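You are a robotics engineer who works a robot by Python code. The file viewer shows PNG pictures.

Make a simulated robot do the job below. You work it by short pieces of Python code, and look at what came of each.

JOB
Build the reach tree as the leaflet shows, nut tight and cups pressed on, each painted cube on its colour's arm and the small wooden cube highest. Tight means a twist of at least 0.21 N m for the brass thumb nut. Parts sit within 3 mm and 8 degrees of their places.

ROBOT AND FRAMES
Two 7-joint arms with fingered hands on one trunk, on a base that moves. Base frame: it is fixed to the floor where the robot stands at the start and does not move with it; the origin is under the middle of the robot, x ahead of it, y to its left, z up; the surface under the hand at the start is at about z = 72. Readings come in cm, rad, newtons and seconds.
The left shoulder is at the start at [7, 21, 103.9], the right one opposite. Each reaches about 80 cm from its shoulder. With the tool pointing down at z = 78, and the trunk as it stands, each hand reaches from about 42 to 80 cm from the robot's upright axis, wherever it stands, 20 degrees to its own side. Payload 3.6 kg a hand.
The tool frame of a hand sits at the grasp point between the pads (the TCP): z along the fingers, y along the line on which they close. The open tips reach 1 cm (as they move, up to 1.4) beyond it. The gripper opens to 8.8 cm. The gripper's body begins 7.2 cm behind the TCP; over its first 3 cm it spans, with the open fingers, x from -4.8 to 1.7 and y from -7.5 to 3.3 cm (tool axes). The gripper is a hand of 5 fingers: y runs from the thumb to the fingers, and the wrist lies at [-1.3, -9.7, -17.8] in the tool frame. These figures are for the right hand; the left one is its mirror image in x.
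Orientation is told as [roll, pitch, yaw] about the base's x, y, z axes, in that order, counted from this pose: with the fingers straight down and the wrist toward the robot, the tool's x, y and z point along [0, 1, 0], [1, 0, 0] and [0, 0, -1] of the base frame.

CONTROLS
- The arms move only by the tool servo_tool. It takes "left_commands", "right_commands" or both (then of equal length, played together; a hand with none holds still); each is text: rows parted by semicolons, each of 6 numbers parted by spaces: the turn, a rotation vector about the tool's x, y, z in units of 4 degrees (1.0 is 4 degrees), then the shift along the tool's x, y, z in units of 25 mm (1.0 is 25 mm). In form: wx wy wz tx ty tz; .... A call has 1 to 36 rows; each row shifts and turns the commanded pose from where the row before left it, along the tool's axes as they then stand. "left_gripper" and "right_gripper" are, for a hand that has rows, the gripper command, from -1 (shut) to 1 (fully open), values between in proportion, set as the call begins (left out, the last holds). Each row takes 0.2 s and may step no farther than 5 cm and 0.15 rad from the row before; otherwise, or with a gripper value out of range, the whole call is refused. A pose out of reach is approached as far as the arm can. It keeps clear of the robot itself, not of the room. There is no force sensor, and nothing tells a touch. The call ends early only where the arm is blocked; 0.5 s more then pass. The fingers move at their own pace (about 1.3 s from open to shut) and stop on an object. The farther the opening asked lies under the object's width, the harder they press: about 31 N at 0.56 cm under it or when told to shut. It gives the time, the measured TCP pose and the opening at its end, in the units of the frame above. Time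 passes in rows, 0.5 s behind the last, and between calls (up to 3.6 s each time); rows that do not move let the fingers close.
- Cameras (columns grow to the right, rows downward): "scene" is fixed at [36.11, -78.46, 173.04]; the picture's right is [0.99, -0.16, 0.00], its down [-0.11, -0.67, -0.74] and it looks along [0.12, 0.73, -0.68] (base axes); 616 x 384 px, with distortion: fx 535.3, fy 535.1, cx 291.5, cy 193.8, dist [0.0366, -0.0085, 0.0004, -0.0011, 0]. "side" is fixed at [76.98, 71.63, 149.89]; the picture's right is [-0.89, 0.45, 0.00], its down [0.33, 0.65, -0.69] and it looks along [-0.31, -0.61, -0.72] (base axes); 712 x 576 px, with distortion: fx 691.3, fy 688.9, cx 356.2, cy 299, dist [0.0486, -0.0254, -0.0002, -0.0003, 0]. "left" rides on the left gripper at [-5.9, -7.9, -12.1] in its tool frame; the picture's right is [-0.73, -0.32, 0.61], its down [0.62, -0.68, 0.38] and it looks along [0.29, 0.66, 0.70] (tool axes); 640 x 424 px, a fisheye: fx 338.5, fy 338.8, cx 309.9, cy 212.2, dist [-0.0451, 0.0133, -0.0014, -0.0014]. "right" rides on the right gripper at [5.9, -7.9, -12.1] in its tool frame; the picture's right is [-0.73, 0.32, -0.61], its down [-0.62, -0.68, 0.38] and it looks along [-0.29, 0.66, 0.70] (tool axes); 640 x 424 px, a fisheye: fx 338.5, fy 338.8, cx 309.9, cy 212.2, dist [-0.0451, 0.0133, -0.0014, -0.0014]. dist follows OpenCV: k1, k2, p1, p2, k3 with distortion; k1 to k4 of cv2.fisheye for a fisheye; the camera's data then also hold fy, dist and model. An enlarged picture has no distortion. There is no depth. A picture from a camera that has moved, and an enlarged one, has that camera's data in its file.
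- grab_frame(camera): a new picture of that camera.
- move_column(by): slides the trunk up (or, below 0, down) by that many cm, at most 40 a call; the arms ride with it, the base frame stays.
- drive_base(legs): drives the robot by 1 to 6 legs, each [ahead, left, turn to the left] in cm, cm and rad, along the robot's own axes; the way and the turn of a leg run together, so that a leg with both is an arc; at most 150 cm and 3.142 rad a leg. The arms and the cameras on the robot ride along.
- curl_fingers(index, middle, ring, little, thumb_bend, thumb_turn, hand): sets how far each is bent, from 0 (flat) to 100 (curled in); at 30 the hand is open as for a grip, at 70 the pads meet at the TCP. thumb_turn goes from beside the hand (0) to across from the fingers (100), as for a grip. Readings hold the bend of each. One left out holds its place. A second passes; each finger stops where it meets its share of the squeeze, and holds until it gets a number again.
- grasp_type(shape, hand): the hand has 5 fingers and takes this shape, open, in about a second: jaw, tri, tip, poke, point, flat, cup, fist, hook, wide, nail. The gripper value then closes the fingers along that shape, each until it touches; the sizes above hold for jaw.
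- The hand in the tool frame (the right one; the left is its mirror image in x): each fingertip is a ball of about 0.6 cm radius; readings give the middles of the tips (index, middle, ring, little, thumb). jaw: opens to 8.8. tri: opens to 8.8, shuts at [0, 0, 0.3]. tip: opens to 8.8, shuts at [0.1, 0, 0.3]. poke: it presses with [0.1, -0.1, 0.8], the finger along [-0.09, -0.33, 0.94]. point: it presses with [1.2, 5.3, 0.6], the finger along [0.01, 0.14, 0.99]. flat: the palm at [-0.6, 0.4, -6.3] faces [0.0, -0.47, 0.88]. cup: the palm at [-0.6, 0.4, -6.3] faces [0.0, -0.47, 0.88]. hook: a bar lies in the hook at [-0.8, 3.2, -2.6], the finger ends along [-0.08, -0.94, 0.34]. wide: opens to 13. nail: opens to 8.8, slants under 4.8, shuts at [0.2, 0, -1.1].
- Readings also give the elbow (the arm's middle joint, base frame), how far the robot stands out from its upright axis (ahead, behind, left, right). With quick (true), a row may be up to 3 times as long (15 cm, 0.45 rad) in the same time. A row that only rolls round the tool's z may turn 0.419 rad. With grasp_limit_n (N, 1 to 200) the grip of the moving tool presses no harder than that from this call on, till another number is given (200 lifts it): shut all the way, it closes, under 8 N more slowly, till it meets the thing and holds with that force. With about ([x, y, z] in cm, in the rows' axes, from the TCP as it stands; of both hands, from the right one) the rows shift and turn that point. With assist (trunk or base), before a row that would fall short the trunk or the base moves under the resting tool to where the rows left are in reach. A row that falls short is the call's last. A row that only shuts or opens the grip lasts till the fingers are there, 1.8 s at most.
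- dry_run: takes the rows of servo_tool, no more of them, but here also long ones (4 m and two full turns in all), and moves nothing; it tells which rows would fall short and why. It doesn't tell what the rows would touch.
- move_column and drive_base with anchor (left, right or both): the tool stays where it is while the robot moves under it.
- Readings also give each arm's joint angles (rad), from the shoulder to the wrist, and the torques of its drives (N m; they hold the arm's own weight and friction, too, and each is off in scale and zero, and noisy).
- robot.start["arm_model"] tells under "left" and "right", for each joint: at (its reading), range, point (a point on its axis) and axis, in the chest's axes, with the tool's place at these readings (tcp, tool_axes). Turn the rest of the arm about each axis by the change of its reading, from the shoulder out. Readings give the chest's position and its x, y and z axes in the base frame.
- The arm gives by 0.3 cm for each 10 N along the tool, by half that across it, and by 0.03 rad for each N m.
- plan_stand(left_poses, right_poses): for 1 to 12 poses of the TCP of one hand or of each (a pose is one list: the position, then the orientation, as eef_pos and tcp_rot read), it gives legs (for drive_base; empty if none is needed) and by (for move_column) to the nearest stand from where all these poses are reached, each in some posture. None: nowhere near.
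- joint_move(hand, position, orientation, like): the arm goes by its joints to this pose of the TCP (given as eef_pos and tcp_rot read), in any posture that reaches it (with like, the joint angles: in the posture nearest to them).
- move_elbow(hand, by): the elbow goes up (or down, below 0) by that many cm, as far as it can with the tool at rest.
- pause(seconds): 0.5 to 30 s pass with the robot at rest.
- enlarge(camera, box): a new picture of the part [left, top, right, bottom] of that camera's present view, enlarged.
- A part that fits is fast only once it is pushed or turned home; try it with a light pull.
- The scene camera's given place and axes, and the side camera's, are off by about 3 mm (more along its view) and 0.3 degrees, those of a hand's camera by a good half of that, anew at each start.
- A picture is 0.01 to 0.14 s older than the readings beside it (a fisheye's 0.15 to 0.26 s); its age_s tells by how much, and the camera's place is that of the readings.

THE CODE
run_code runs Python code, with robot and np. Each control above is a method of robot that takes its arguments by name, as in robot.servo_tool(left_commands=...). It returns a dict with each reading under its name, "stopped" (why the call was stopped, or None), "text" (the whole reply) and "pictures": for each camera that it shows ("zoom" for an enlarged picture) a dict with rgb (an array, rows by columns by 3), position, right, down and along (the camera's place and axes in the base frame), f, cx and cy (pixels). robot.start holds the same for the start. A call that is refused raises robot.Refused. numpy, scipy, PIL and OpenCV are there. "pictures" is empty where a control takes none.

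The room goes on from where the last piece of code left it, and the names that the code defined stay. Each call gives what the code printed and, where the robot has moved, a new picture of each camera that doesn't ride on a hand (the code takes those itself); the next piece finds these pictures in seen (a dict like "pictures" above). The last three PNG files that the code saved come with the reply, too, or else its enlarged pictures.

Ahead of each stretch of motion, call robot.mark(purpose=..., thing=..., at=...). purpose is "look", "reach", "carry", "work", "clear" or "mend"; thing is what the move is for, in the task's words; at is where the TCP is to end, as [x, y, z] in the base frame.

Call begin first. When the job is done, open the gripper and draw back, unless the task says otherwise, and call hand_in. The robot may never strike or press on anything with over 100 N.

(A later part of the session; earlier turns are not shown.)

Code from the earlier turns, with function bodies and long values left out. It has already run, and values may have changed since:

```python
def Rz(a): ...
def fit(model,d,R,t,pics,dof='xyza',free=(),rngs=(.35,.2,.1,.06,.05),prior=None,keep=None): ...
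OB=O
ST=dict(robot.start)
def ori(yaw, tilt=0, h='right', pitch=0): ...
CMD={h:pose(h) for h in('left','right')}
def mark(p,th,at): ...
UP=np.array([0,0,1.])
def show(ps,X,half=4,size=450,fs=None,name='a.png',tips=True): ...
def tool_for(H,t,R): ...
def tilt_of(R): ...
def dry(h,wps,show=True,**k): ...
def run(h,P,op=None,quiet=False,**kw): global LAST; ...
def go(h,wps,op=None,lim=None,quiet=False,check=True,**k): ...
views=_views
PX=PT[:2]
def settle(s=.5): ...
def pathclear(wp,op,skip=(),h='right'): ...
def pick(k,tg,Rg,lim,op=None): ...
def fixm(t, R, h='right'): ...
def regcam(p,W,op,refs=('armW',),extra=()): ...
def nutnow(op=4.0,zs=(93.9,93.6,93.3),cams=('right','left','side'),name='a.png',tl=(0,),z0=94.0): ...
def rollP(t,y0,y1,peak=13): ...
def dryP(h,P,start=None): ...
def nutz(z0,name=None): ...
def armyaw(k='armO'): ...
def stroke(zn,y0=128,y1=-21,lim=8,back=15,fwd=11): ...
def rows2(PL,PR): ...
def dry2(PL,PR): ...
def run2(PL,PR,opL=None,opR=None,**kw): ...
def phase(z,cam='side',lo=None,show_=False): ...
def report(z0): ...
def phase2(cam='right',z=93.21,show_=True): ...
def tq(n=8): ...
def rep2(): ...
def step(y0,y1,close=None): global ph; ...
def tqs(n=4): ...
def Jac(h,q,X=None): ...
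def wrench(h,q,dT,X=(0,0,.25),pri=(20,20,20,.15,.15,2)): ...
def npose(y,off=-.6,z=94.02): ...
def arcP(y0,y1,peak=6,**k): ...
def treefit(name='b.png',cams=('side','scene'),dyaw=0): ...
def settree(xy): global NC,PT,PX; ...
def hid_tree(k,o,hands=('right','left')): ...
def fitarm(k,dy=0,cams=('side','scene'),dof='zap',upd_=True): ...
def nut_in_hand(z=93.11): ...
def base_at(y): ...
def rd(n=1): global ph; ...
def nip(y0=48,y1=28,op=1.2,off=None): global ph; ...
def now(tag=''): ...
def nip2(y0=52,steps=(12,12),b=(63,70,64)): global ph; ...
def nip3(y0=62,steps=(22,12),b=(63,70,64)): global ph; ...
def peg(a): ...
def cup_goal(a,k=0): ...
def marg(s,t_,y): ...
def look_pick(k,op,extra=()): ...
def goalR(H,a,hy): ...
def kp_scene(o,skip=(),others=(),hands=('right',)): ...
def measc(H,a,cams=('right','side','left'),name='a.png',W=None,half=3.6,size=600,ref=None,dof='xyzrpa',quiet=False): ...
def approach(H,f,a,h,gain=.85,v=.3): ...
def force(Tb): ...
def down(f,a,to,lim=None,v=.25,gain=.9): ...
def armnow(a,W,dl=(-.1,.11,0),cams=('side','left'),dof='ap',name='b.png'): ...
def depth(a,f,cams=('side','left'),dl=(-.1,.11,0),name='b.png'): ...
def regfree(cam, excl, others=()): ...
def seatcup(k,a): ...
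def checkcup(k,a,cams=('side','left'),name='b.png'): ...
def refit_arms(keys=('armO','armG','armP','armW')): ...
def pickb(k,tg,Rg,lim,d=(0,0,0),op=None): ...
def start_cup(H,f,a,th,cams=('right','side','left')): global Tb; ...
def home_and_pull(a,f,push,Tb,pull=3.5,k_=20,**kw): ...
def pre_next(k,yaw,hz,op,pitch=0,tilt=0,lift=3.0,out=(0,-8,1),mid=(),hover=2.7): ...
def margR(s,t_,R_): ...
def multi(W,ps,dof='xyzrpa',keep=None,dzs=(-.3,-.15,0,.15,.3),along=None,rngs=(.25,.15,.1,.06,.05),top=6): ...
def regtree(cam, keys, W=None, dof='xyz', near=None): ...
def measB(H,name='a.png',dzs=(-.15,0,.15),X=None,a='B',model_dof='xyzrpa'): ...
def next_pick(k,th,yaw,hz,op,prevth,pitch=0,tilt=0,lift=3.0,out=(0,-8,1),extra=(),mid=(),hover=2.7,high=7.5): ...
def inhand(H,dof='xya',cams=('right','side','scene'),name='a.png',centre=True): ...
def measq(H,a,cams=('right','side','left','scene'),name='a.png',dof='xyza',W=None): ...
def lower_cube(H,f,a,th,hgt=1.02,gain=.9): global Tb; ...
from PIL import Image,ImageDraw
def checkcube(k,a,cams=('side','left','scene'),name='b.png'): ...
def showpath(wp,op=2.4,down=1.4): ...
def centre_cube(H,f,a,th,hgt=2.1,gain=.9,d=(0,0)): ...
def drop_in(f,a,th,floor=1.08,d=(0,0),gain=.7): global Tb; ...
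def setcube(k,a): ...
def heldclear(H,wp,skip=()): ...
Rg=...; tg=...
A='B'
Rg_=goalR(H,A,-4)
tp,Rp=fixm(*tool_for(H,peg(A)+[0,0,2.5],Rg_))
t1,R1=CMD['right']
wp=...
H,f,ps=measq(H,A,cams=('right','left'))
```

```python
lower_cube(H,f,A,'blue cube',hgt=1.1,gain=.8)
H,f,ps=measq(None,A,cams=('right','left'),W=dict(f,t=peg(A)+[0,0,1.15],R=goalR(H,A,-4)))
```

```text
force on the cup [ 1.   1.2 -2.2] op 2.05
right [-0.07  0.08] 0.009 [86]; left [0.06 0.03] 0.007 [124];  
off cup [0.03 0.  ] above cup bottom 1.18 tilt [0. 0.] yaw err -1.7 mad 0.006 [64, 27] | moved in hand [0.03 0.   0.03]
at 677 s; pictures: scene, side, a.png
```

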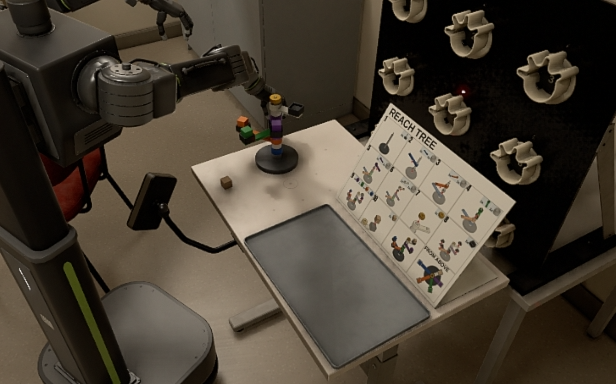

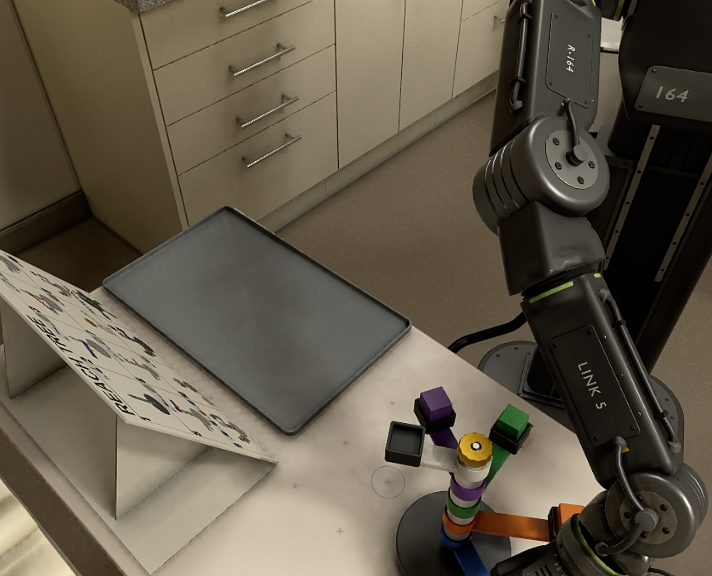

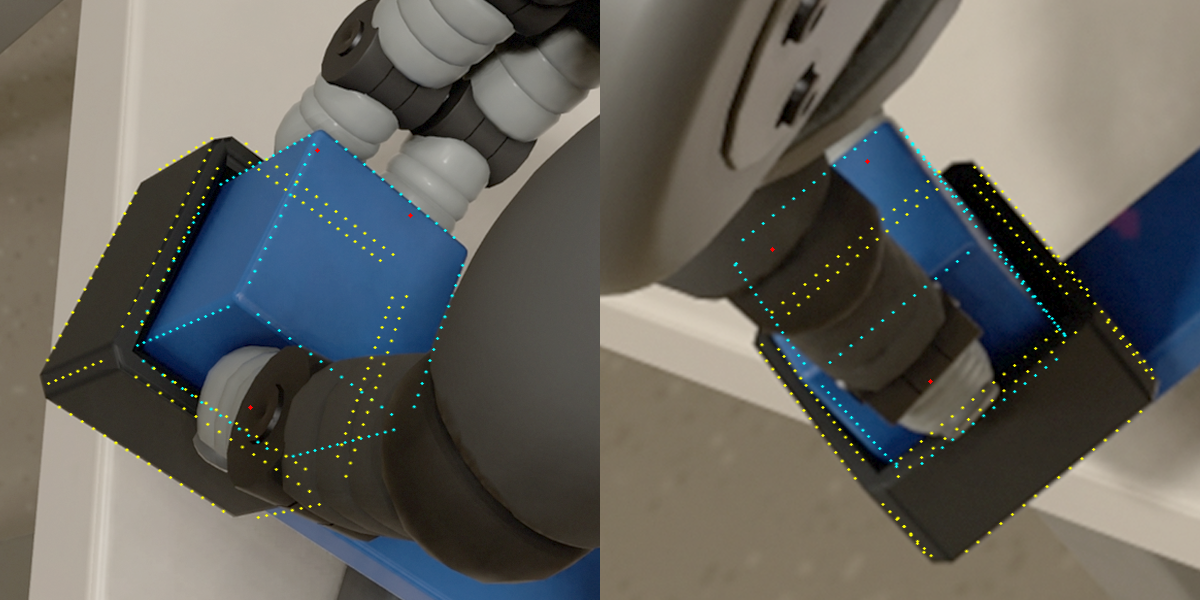

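```python
setcube('cubeB','B');OB['cubeB']['t']=peg('B')+[0,0,1.18]
o=OB['cubeW'];psw=views(o['t']+[0,0,1.2],3.2,('scene','left'),name=None)
for a_ in (2.2,2.35,2.45,2.55):
    g=fit(o['model'],dict(o['d'],a=a_),o['R'],o['t'],psw[:1],'xya',rngs=(.4,.3,.2,.1,.06));g2=fit(o['model'],dict(o['d'],a=a_),o['R'],o['t'],psw[1:],'xya',rngs=(.4,.3,.2,.1,.06))
    print(a_,g['t'].round(2),round(g['yaw'],1),round(g['mad'],4),g['n'],'|',g2['t'].round(2),round(g2['yaw'],1),round(g2['mad'],4),g2['n'])
show(psw,o['t']+[0,0,1.2],3.2,700,[o],'a.png')
pre_next('cubeW',115,1.75,3.6,lift=4,out=(-6,-1,7),mid=[(np.array([38,50,91.5]),ori(45,0)),(np.array([34.5,40,88.]),ori(95,0))])
```

```text
2.2 [35.98 37.6  72.  ] 29.2 0.0176 [89] | [36.1  37.47 72.  ] 24.1 0.0093 [73]
2.35 [36.06 37.59 72.  ] 27.1 0.0185 [116] | [36.16 37.5  72.  ] 23.9 0.009 [107]
2.45 [36.1  37.49 72.  ] 24.9 0.011 [118] | [36.14 37.61 72.  ] 24.6 0.0123 [125]
2.55 [36.1  37.39 72.  ] 19.2 0.0181 [105] | [36.15 37.58 72.  ] 27.7 0.0107 [110]
26 [([53.0, 59.0, 80.0], ('cubeB', 0.37)), ([53.0, 59.0, 81.0], ('cubeB', 1.04)), ([53.0, 59.0, 83.0], ('cubeB', 2.29)), ([51.0, 59.0, 85.0], ('cubeB', 4.1)), ([49.0, 58.0, 87.0], ('nut', 5.48)), ([47.0, 57.0, 90.0], ('nut', 5.71)), ([45.0, 56.0, 90.0], ('nut', 5.62)), ([44.0, 55.0, 91.0], ('nut', 5.57)), ([43.0, 54.0, 91.0], ('nut', 5.73)), ([41.0, 53.0, 91.0], ('nut', 6.11)), ([40.0, 52.0, 91.0], ('nut', 6.55)), ([39.0, 51.0, 91.0], ('cubeO', 6.55)), ([38.0, 50.0, 91.0], ('cubeO', 6.62)), ([38.0, 48.0, 91.0], ('cubeG', 6.56)), ([37.0, 47.0, 90.0], ('cubeG', 6.2)), ([36.0, 46.0, 90.0], ('cubeG', 5.67)), ([36.0, 44.0, 89.0], ('cubeG', 5.2)), ([35.0, 43.0, 89.0], ('cubeG', 5.09)), ([35.0, 41.0, 88.0], ('cubeG', 4.92)), ([35.0, 40.0, 87.0], ('cubeG', 4.32)), ([35.0, 39.0, 86.0], ('cubeG',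 3.34)), ([36.0, 38.0, 83.0], ('c5', 2.64)), ([36.0, 38.0, 81.0], ('c5', 2.3)), ([36.0, 38.0, 79.0], ('c5', 2.13)), ([36.0, 38.0, 77.0], ('c5', 2.1)), ([36.0, 38.0, 76.0], ('cubeW', 1.59))]
True
at 677 s; pictures: scene, side, a.png
```

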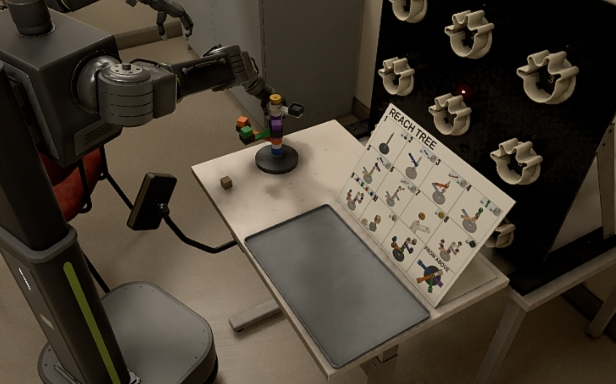

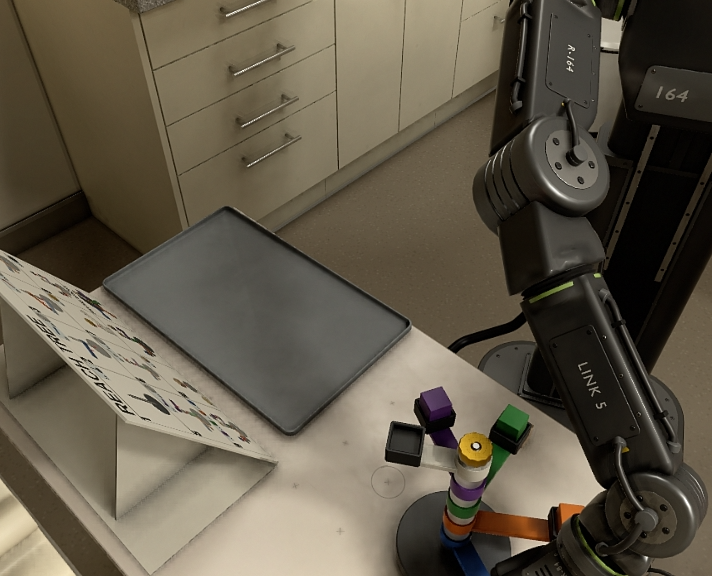

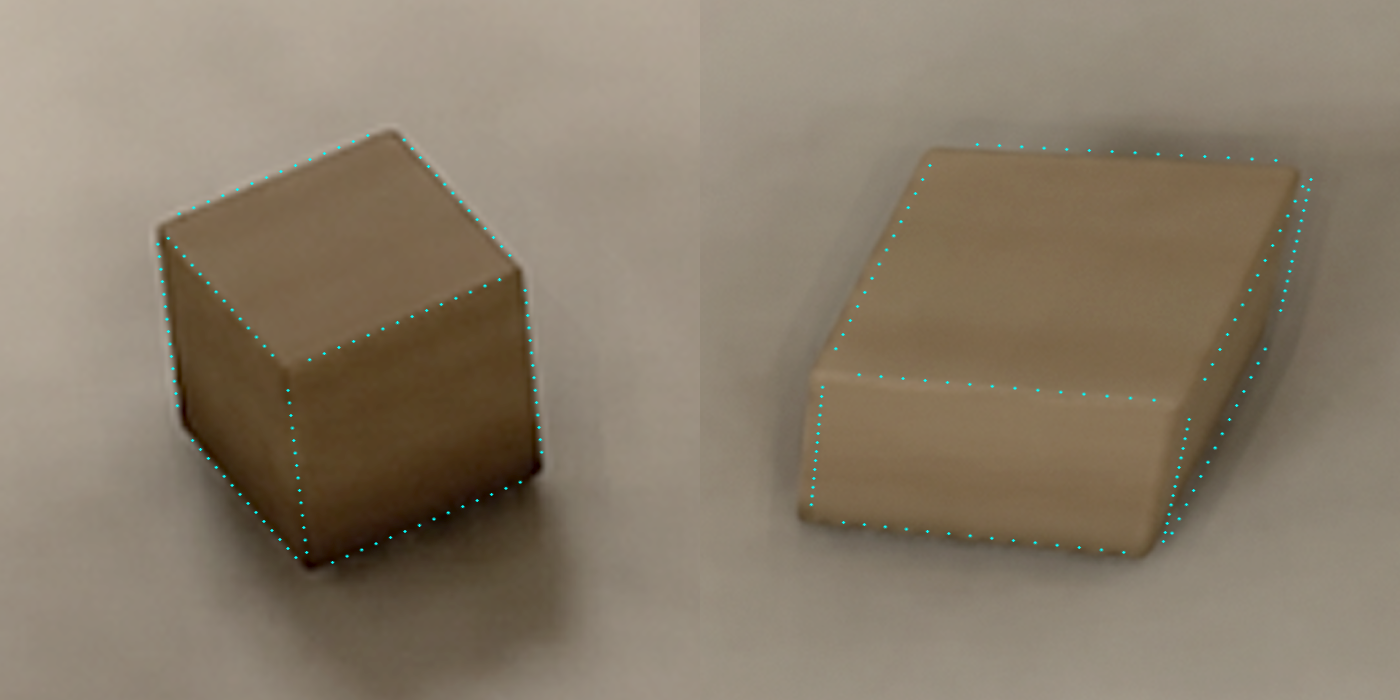

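```python
tg,Rg=next_pick('cubeW','wooden cube',114.8,1.75,3.6,'blue cube',lift=4,out=(-6,-1,7),mid=[(np.array([38,50,91.5]),ori(45,0)),(np.array([34.5,40,88.]),ori(95,0))])
fB=checkcube('cubeB','B',cams=('left',))
```

```text
least room [('cubeB', 0.29), ('cubeB', 0.79), ('cubeW', 1.38)]
opened 3.52 [[0.7, 2.44, 0.31], [-0.72, 2.4, 0.23], [-2.06, -0.66, -4.71], [-3.06, -0.72, -5.36], [-0.04, -2.5, 0.32]]
right t=685.1 [36.19 37.35 76.77] err [ 0.01 -0.18  0.35] [ 0.21  0.16 -0.  ] open 3.56 q [1.398, 0.871, -2.264, 1.979, 0.771, -0.251, 0.342] chest z 119.54
[-0.02  0.06  2.82] elbow [49.82, 8.78, 113.91]
right [-0.05 -0.1   0.  ] 0.2 0.005 [97]
side [ 0.   -0.01  0.  ] -0.4 0.012 [46, 110]
left [-0.07  0.16] 0.011 [112];  
off cup [-1.1  -0.05] above cup bottom 2.3 tilt [ 1.02 -1.02] yaw err -0.7 mad 0.006 [90] | moved in hand [-1.1  -0.05  1.12]
at 686 s; pictures: scene, side, a.png, b.png
```

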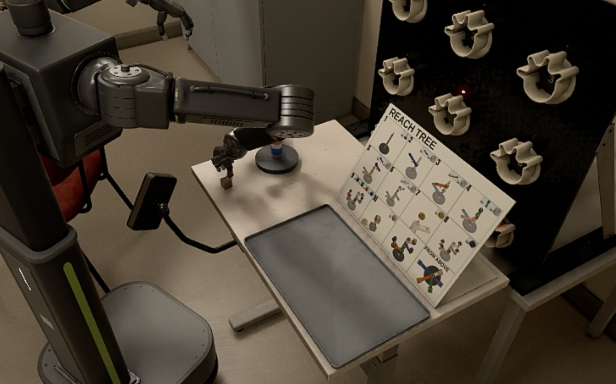

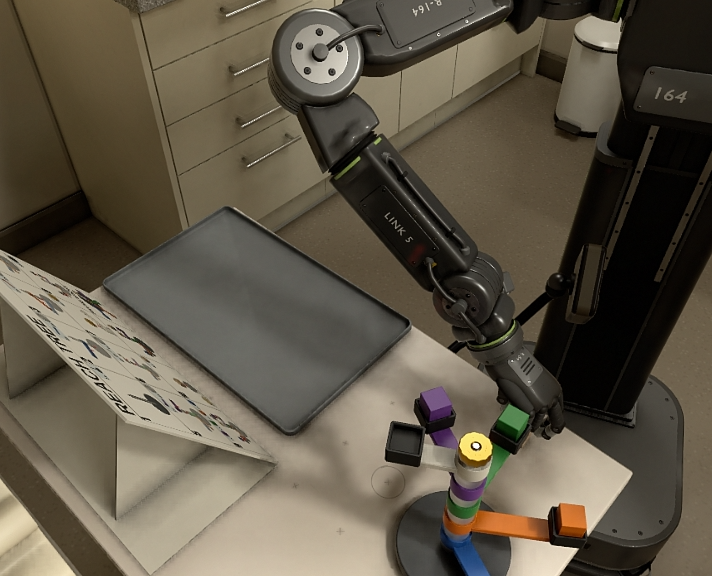

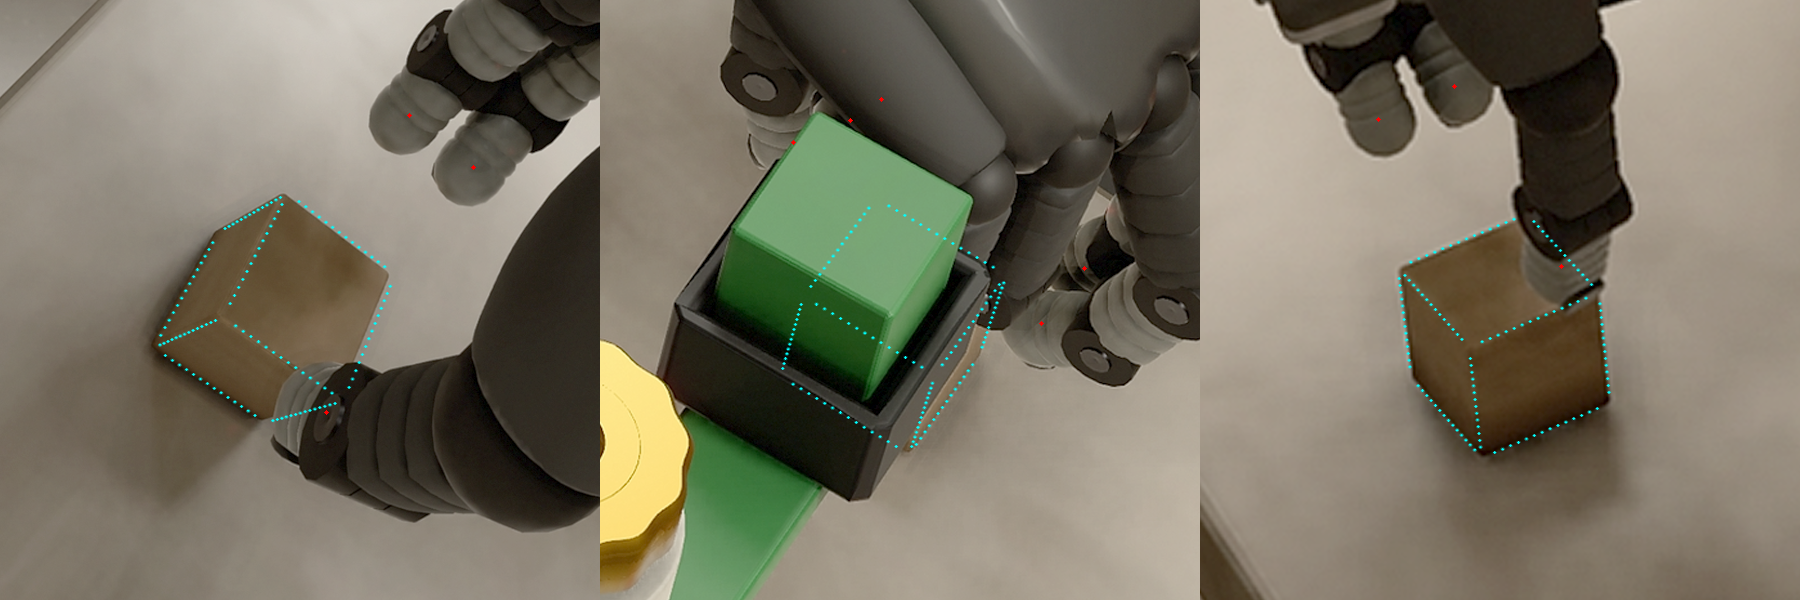

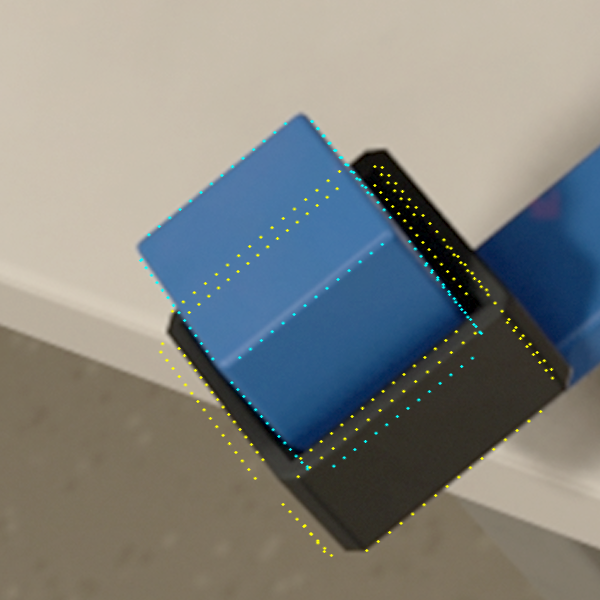

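```python
p=views(peg('B')+[0,0,2],3.6,('left',),name=None);oc=OB['c1'];ob=OB['cubeB']
gc_=multi(dict(oc,t=oc['t']+[0,-.05,0]),p,'xya',keep=kp_scene(oc,['c1']),dzs=(0,))[0];gb_=multi(ob,p,'xyrpa',keep=kp_scene(ob,['cubeB']),dzs=(0,))[0]
print('cup',(gc_['t']-oc['t']).round(2),round(gc_['yaw'],1),gc_['mad'],gc_['n'],'cube',(gb_['t']-ob['t']).round(2),round(gb_['yaw'],1),tilt_of(gb_['R']),gb_['mad'])
show(p,peg('B')+[0,0,2],3.6,700,[gb_,gc_],'b.png')
mark('reach','wooden cube',tg);H=pick('cubeW',tg+[-.04,-.07,0],Rg,8)
H=inhand(H,cams=('right','scene','left'))
A='W';Rg_=goalR(H,A,50.5)
tp,Rp=fixm(*tool_for(H,peg(A)+[0,0,2.5],Rg_));t1,R1=CMD['right']
wp=[(t1+3*UP,R1,1.5),(t1+[-.5,-.5,13],R1),(np.array([42,33,96.]),ori(90,0)),(tp+[-4,-5,3.5],ori(60,0)),(tp+[0,0,2.3],Rp),(tp,Rp,1.3)]
showpath(wp);heldclear(H,wp,['c3'])
```

```text
cup [-0.09 -0.04  0.  ] 84.9 0.014324047936579012 [143] cube [-0.04  0.02  0.  ] 82.7 [-0.71  0.7 ] 0.005787158331775575
at grasp [-0.05 -0.2   0.07]
right t=688.7 [35.96 37.22 74.09] err [-0.2  -0.18  0.48] [0.27 0.31 0.24] open 2.02 q [1.314, 0.833, -2.241, 1.897, 0.744, -0.222, 0.337] chest z 119.54
  tips [[0.76, 1.58, 0.31], [-0.67, 1.66, 0.35], [-2.11, -0.68, -5.11], [-3.11, -0.59, -5.58], [-0.04, -1.66, 0.34]] [61.0, 61.0, 99.0, 100.0, 61.0, 100.0]
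in hand [-0.03 -0.1   0.  ] [-0. -0.  1.] 0.0036 [85] H [-0.19 -0.05  2.09]
17 [([36.0, 37.0, 74.0], ('c5', 2.4)), ([36.0, 37.0, 76.0], ('c5', 2.16)), ([36.0, 37.0, 78.0], ('c5', 2.24)), ([36.0, 37.0, 81.0], ('c5', 2.74)), ([36.0, 37.0, 85.0], ('cubeG', 3.47)), ([37.0, 36.0, 88.0], ('cubeG', 4.99)), ([39.0, 35.0, 91.0], ('cubeG', 5.67)), ([41.0, 34.0, 94.0], ('cubeG', 7.12)), ([43.0, 34.0, 96.0], ('cubeP', 7.1)), ([45.0, 34.0, 97.0], ('cubeP', 6.18)), ([47.0, 35.0, 98.0], ('cubeP', 5.82)), ([50.0, 36.0, 98.0], ('cubeP', 6.49)), ([53.0, 38.0, 99.0], ('c3', 5.64)), ([55.0, 40.0, 99.0], ('c3', 4.65)), ([57.0, 42.0, 98.0], ('c3', 4.01)), ([57.0, 42.0, 97.0], ('c3', 2.6)), ([57.0, 42.0, 96.0], ('c3', 1.79))]
True
held part room [(1.8, 'armW'), (2.61, 'armW'), (4.03, 'armW')]
at 689 s; pictures: scene, side, b.png, a.png
```

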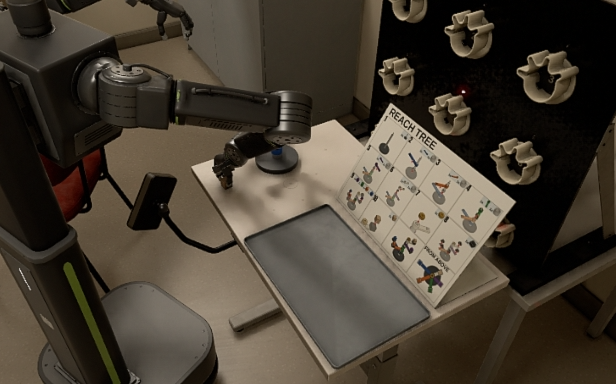

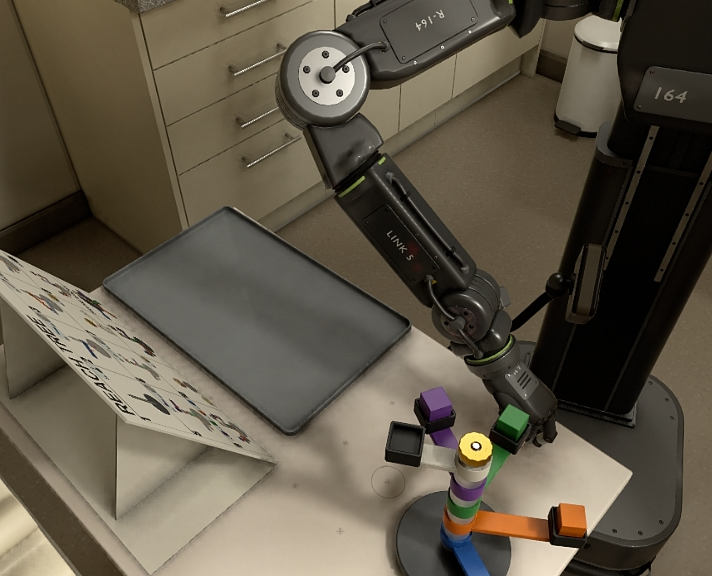

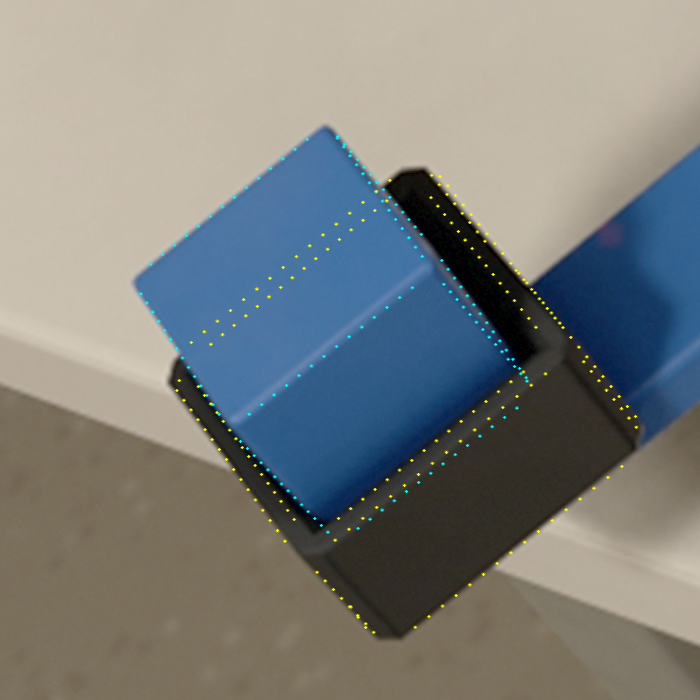

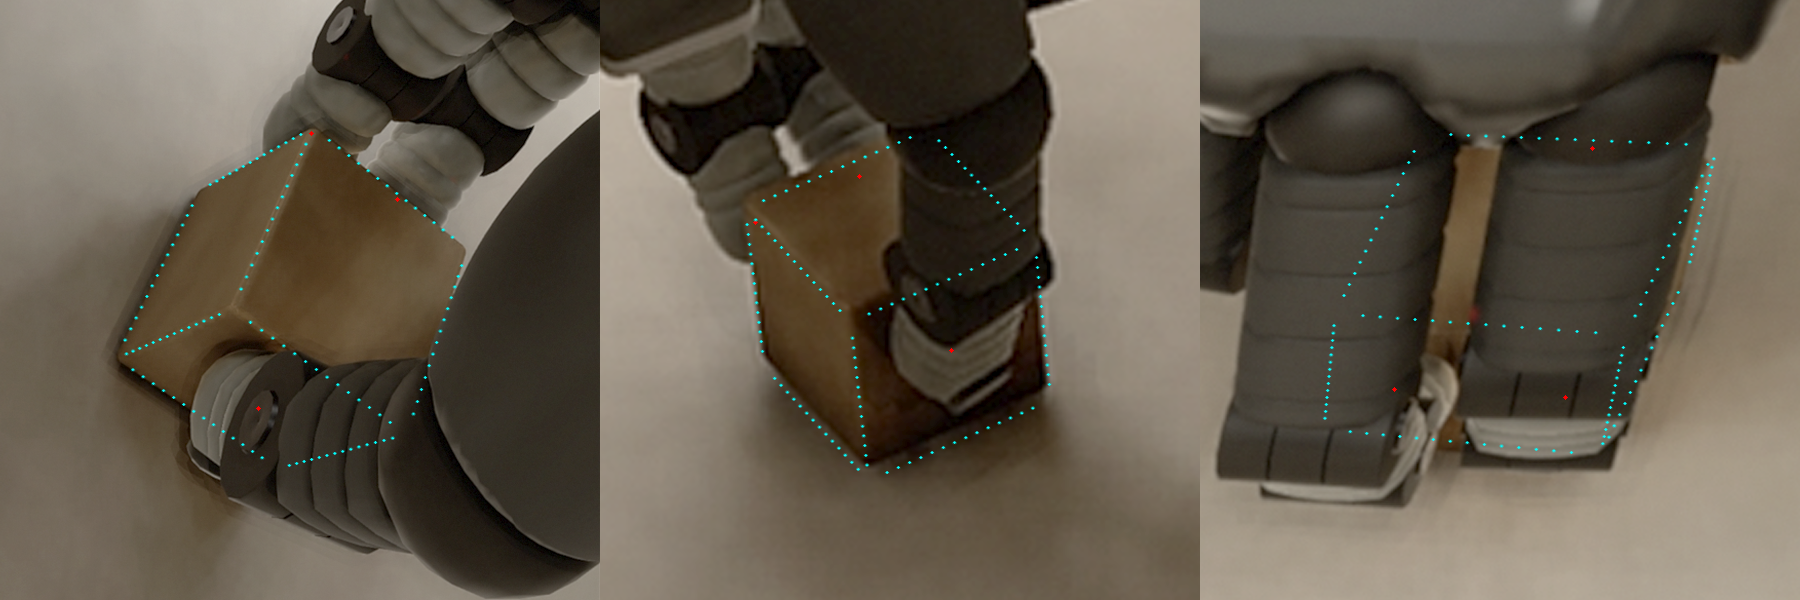

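```python
mark('carry','wooden cube',peg(A)+[0,0,3.2]);go('right',wp);settle();print(ST['right_elbow']);H,f,ps=measq(H,A,cams=('right','side','left'))
```

```text
right t=692.7 [57.05 42.47 96.11] err [0.22 0.04 0.26] [0.24 0.19 0.03] open 2.02 q [1.747, 0.991, -1.976, 1.881, 1.012, -0.885, 1.044] chest z 119.71
[50.32, 6.06, 121.93]
right [ 0.04 -0.04] 0.008 [109]; side [ 0. -0.] 0.013 [91]; left [-0.09 -0.04] 0.007 [96];  
off cup [0.18 0.05] above cup bottom 2.59 tilt [-0.17  0.07] yaw err -0.0 mad 0.009 [88, 5, 31] | moved in hand [-0.11  0.01  0.09]
at 693 s; pictures: scene, side, a.png
```

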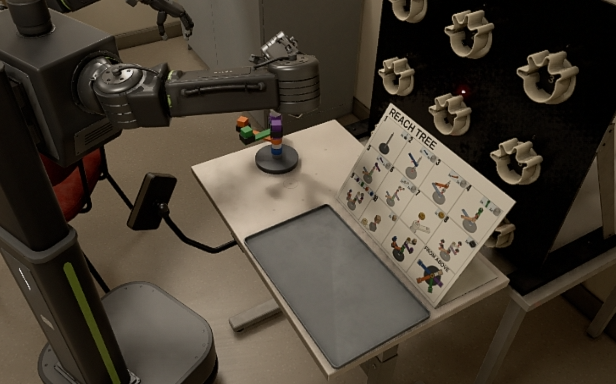

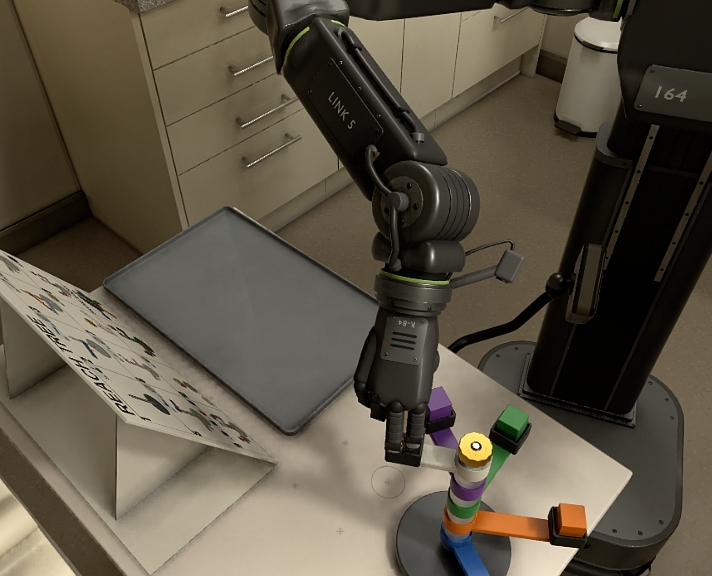

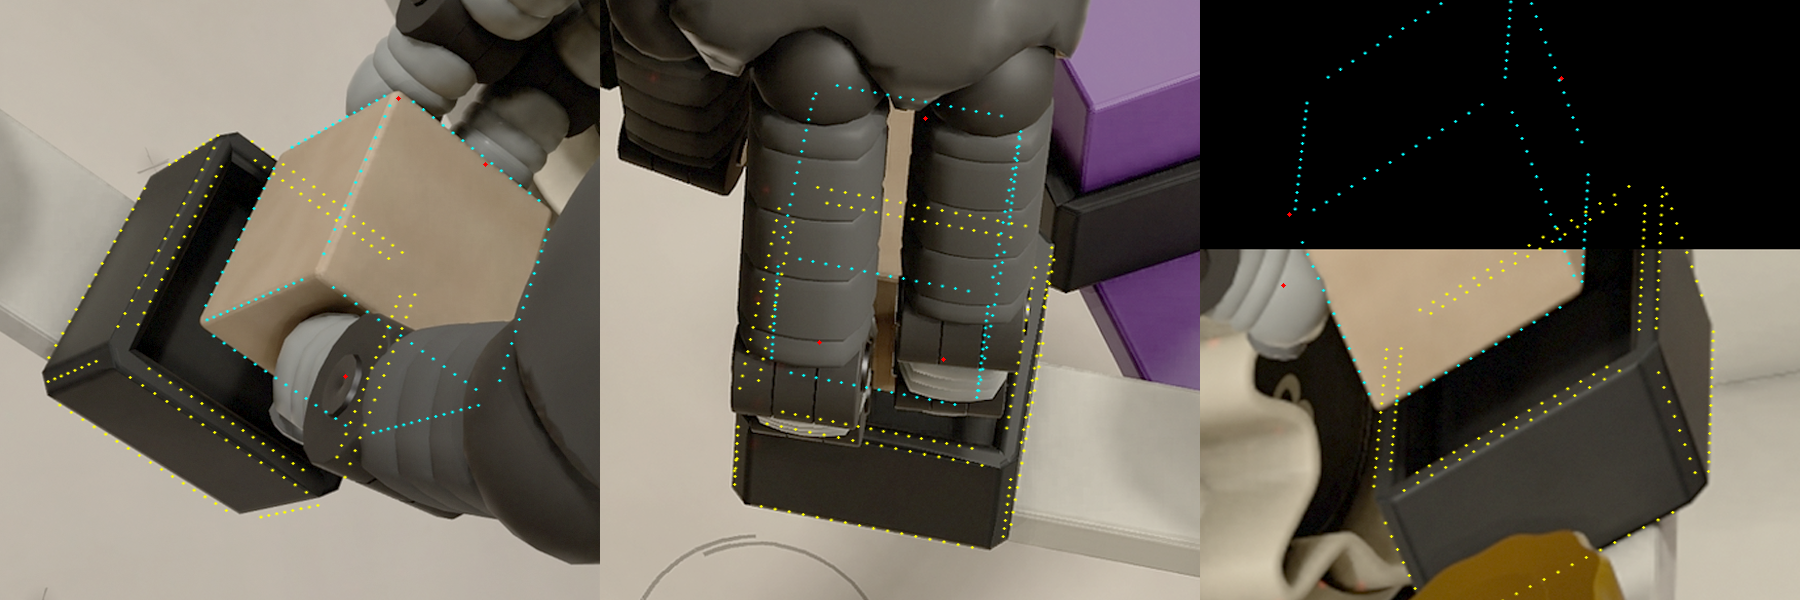

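```python
drop_in(f,A,'wooden cube',floor=1.17,gain=.85)
H,f,ps=measq(None,A,cams=('right','side','left'),W=dict(f,t=peg(A)+[0,0,1.18]))
```

```text
force on the cup [ 0.1 -0.8 -2.2] op 2.04
right [0.11 0.04] 0.005 [45]; side [ 0.02 -0.01] 0.009 [41]; left [-0.04  0.15] 0.004 [83];  
off cup [-0.17 -0.02] above cup bottom 1.28 tilt [-0.17  0.06] yaw err 1.2 mad 0.005 [50, 3, 36] | moved in hand [-0.17 -0.02  0.1 ]
at 695 s; pictures: scene, side, a.png
```

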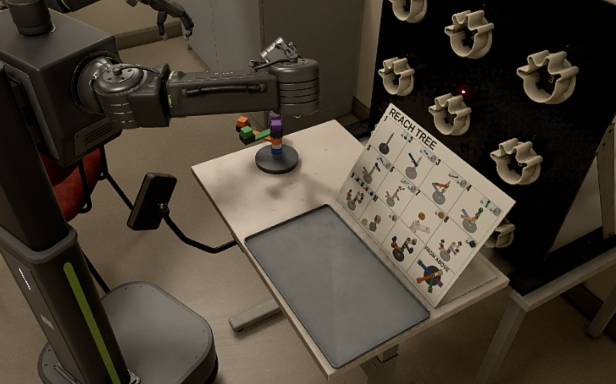

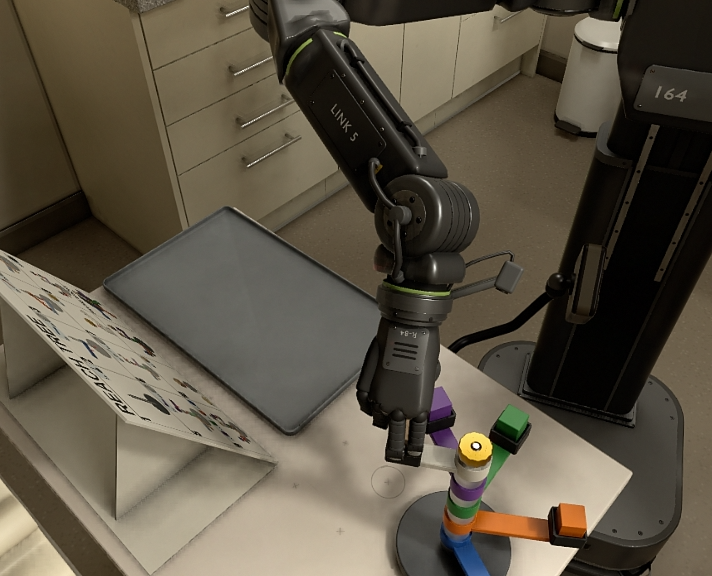

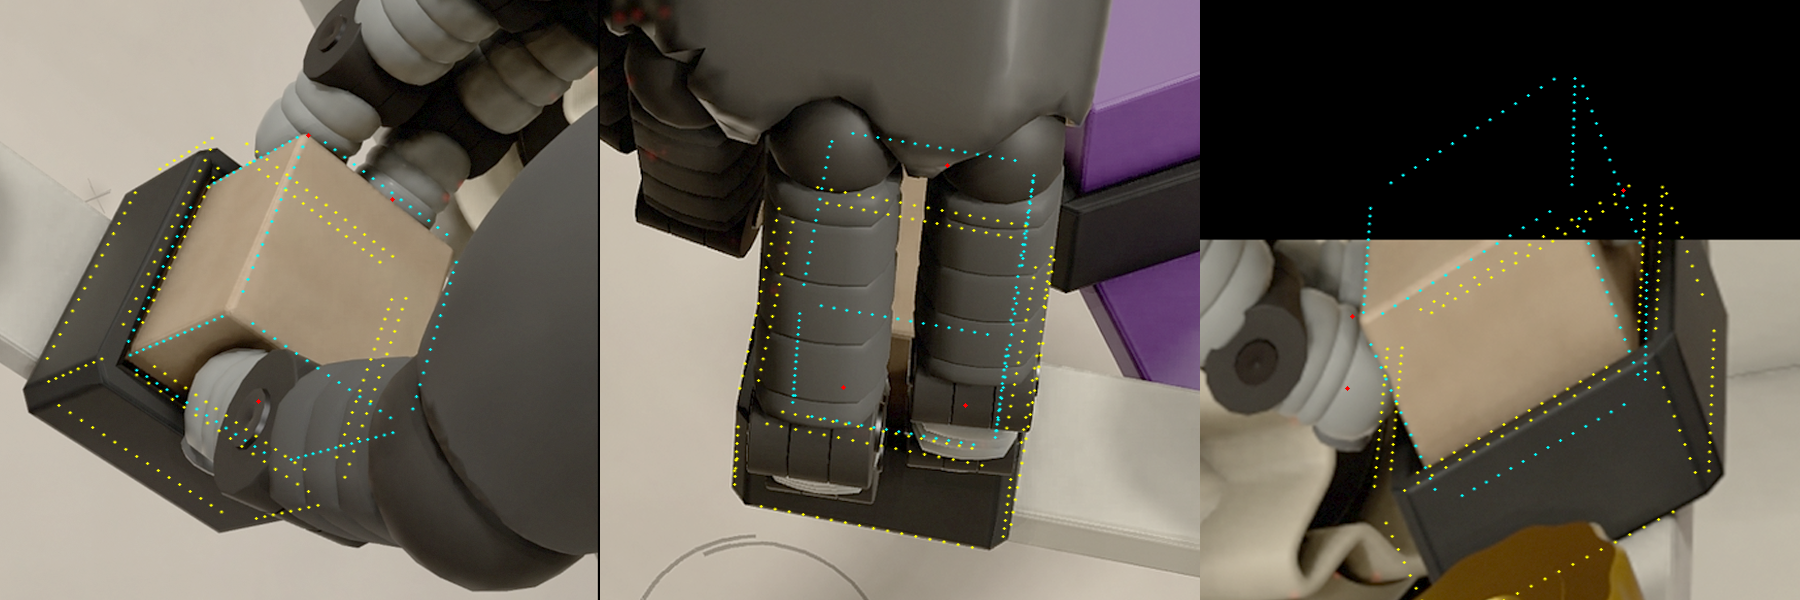

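```python
setcube('cubeW','W');OB['cubeW']['t']=peg('W')+[0,0,1.18]
t,R=CMD['right'];tend=np.array([54,16,99.])
wp=[(t+3*UP,R,1.4),(t+[-1,-5,5],R),(tend,ori(55,0))]
pathclear(wp,3.6);assert dry('right',wp)
mark('clear','wooden cube',tend);run('right',[CMD['right']],3.8,quiet=True);print(ST['right_opening']);assert ST['right_opening']>3.4
go('right',wp,op=6.0);settle()
ps=views(np.r_[PX+[-1,2],85],15,cams=('side','left','right','scene'),name=None)
for i,p in enumerate(ps): Image.fromarray(p['rgb']).save(f'v{i}.png') if False else None
show(ps[:2],np.r_[PX+[-1,2],85],15,900,[],'a.png',False);show(ps[2:],np.r_[PX+[-1,2],85],15,900,[],'b.png',False)
```

```text
least room [('cubeW', 0.5), ('cubeW', 0.88), ('cubeW', 1.76)]
3.78
right t=699.3 [54.21 16.07 99.19] err [0.21 0.07 0.19] [0.28 0.3  0.23] open 6.1 q [1.894, 1.99, -1.908, 2.288, 1.363, -0.979, 0.143] chest z 119.88
at 700 s; pictures: scene, side, a.png, b.png
```

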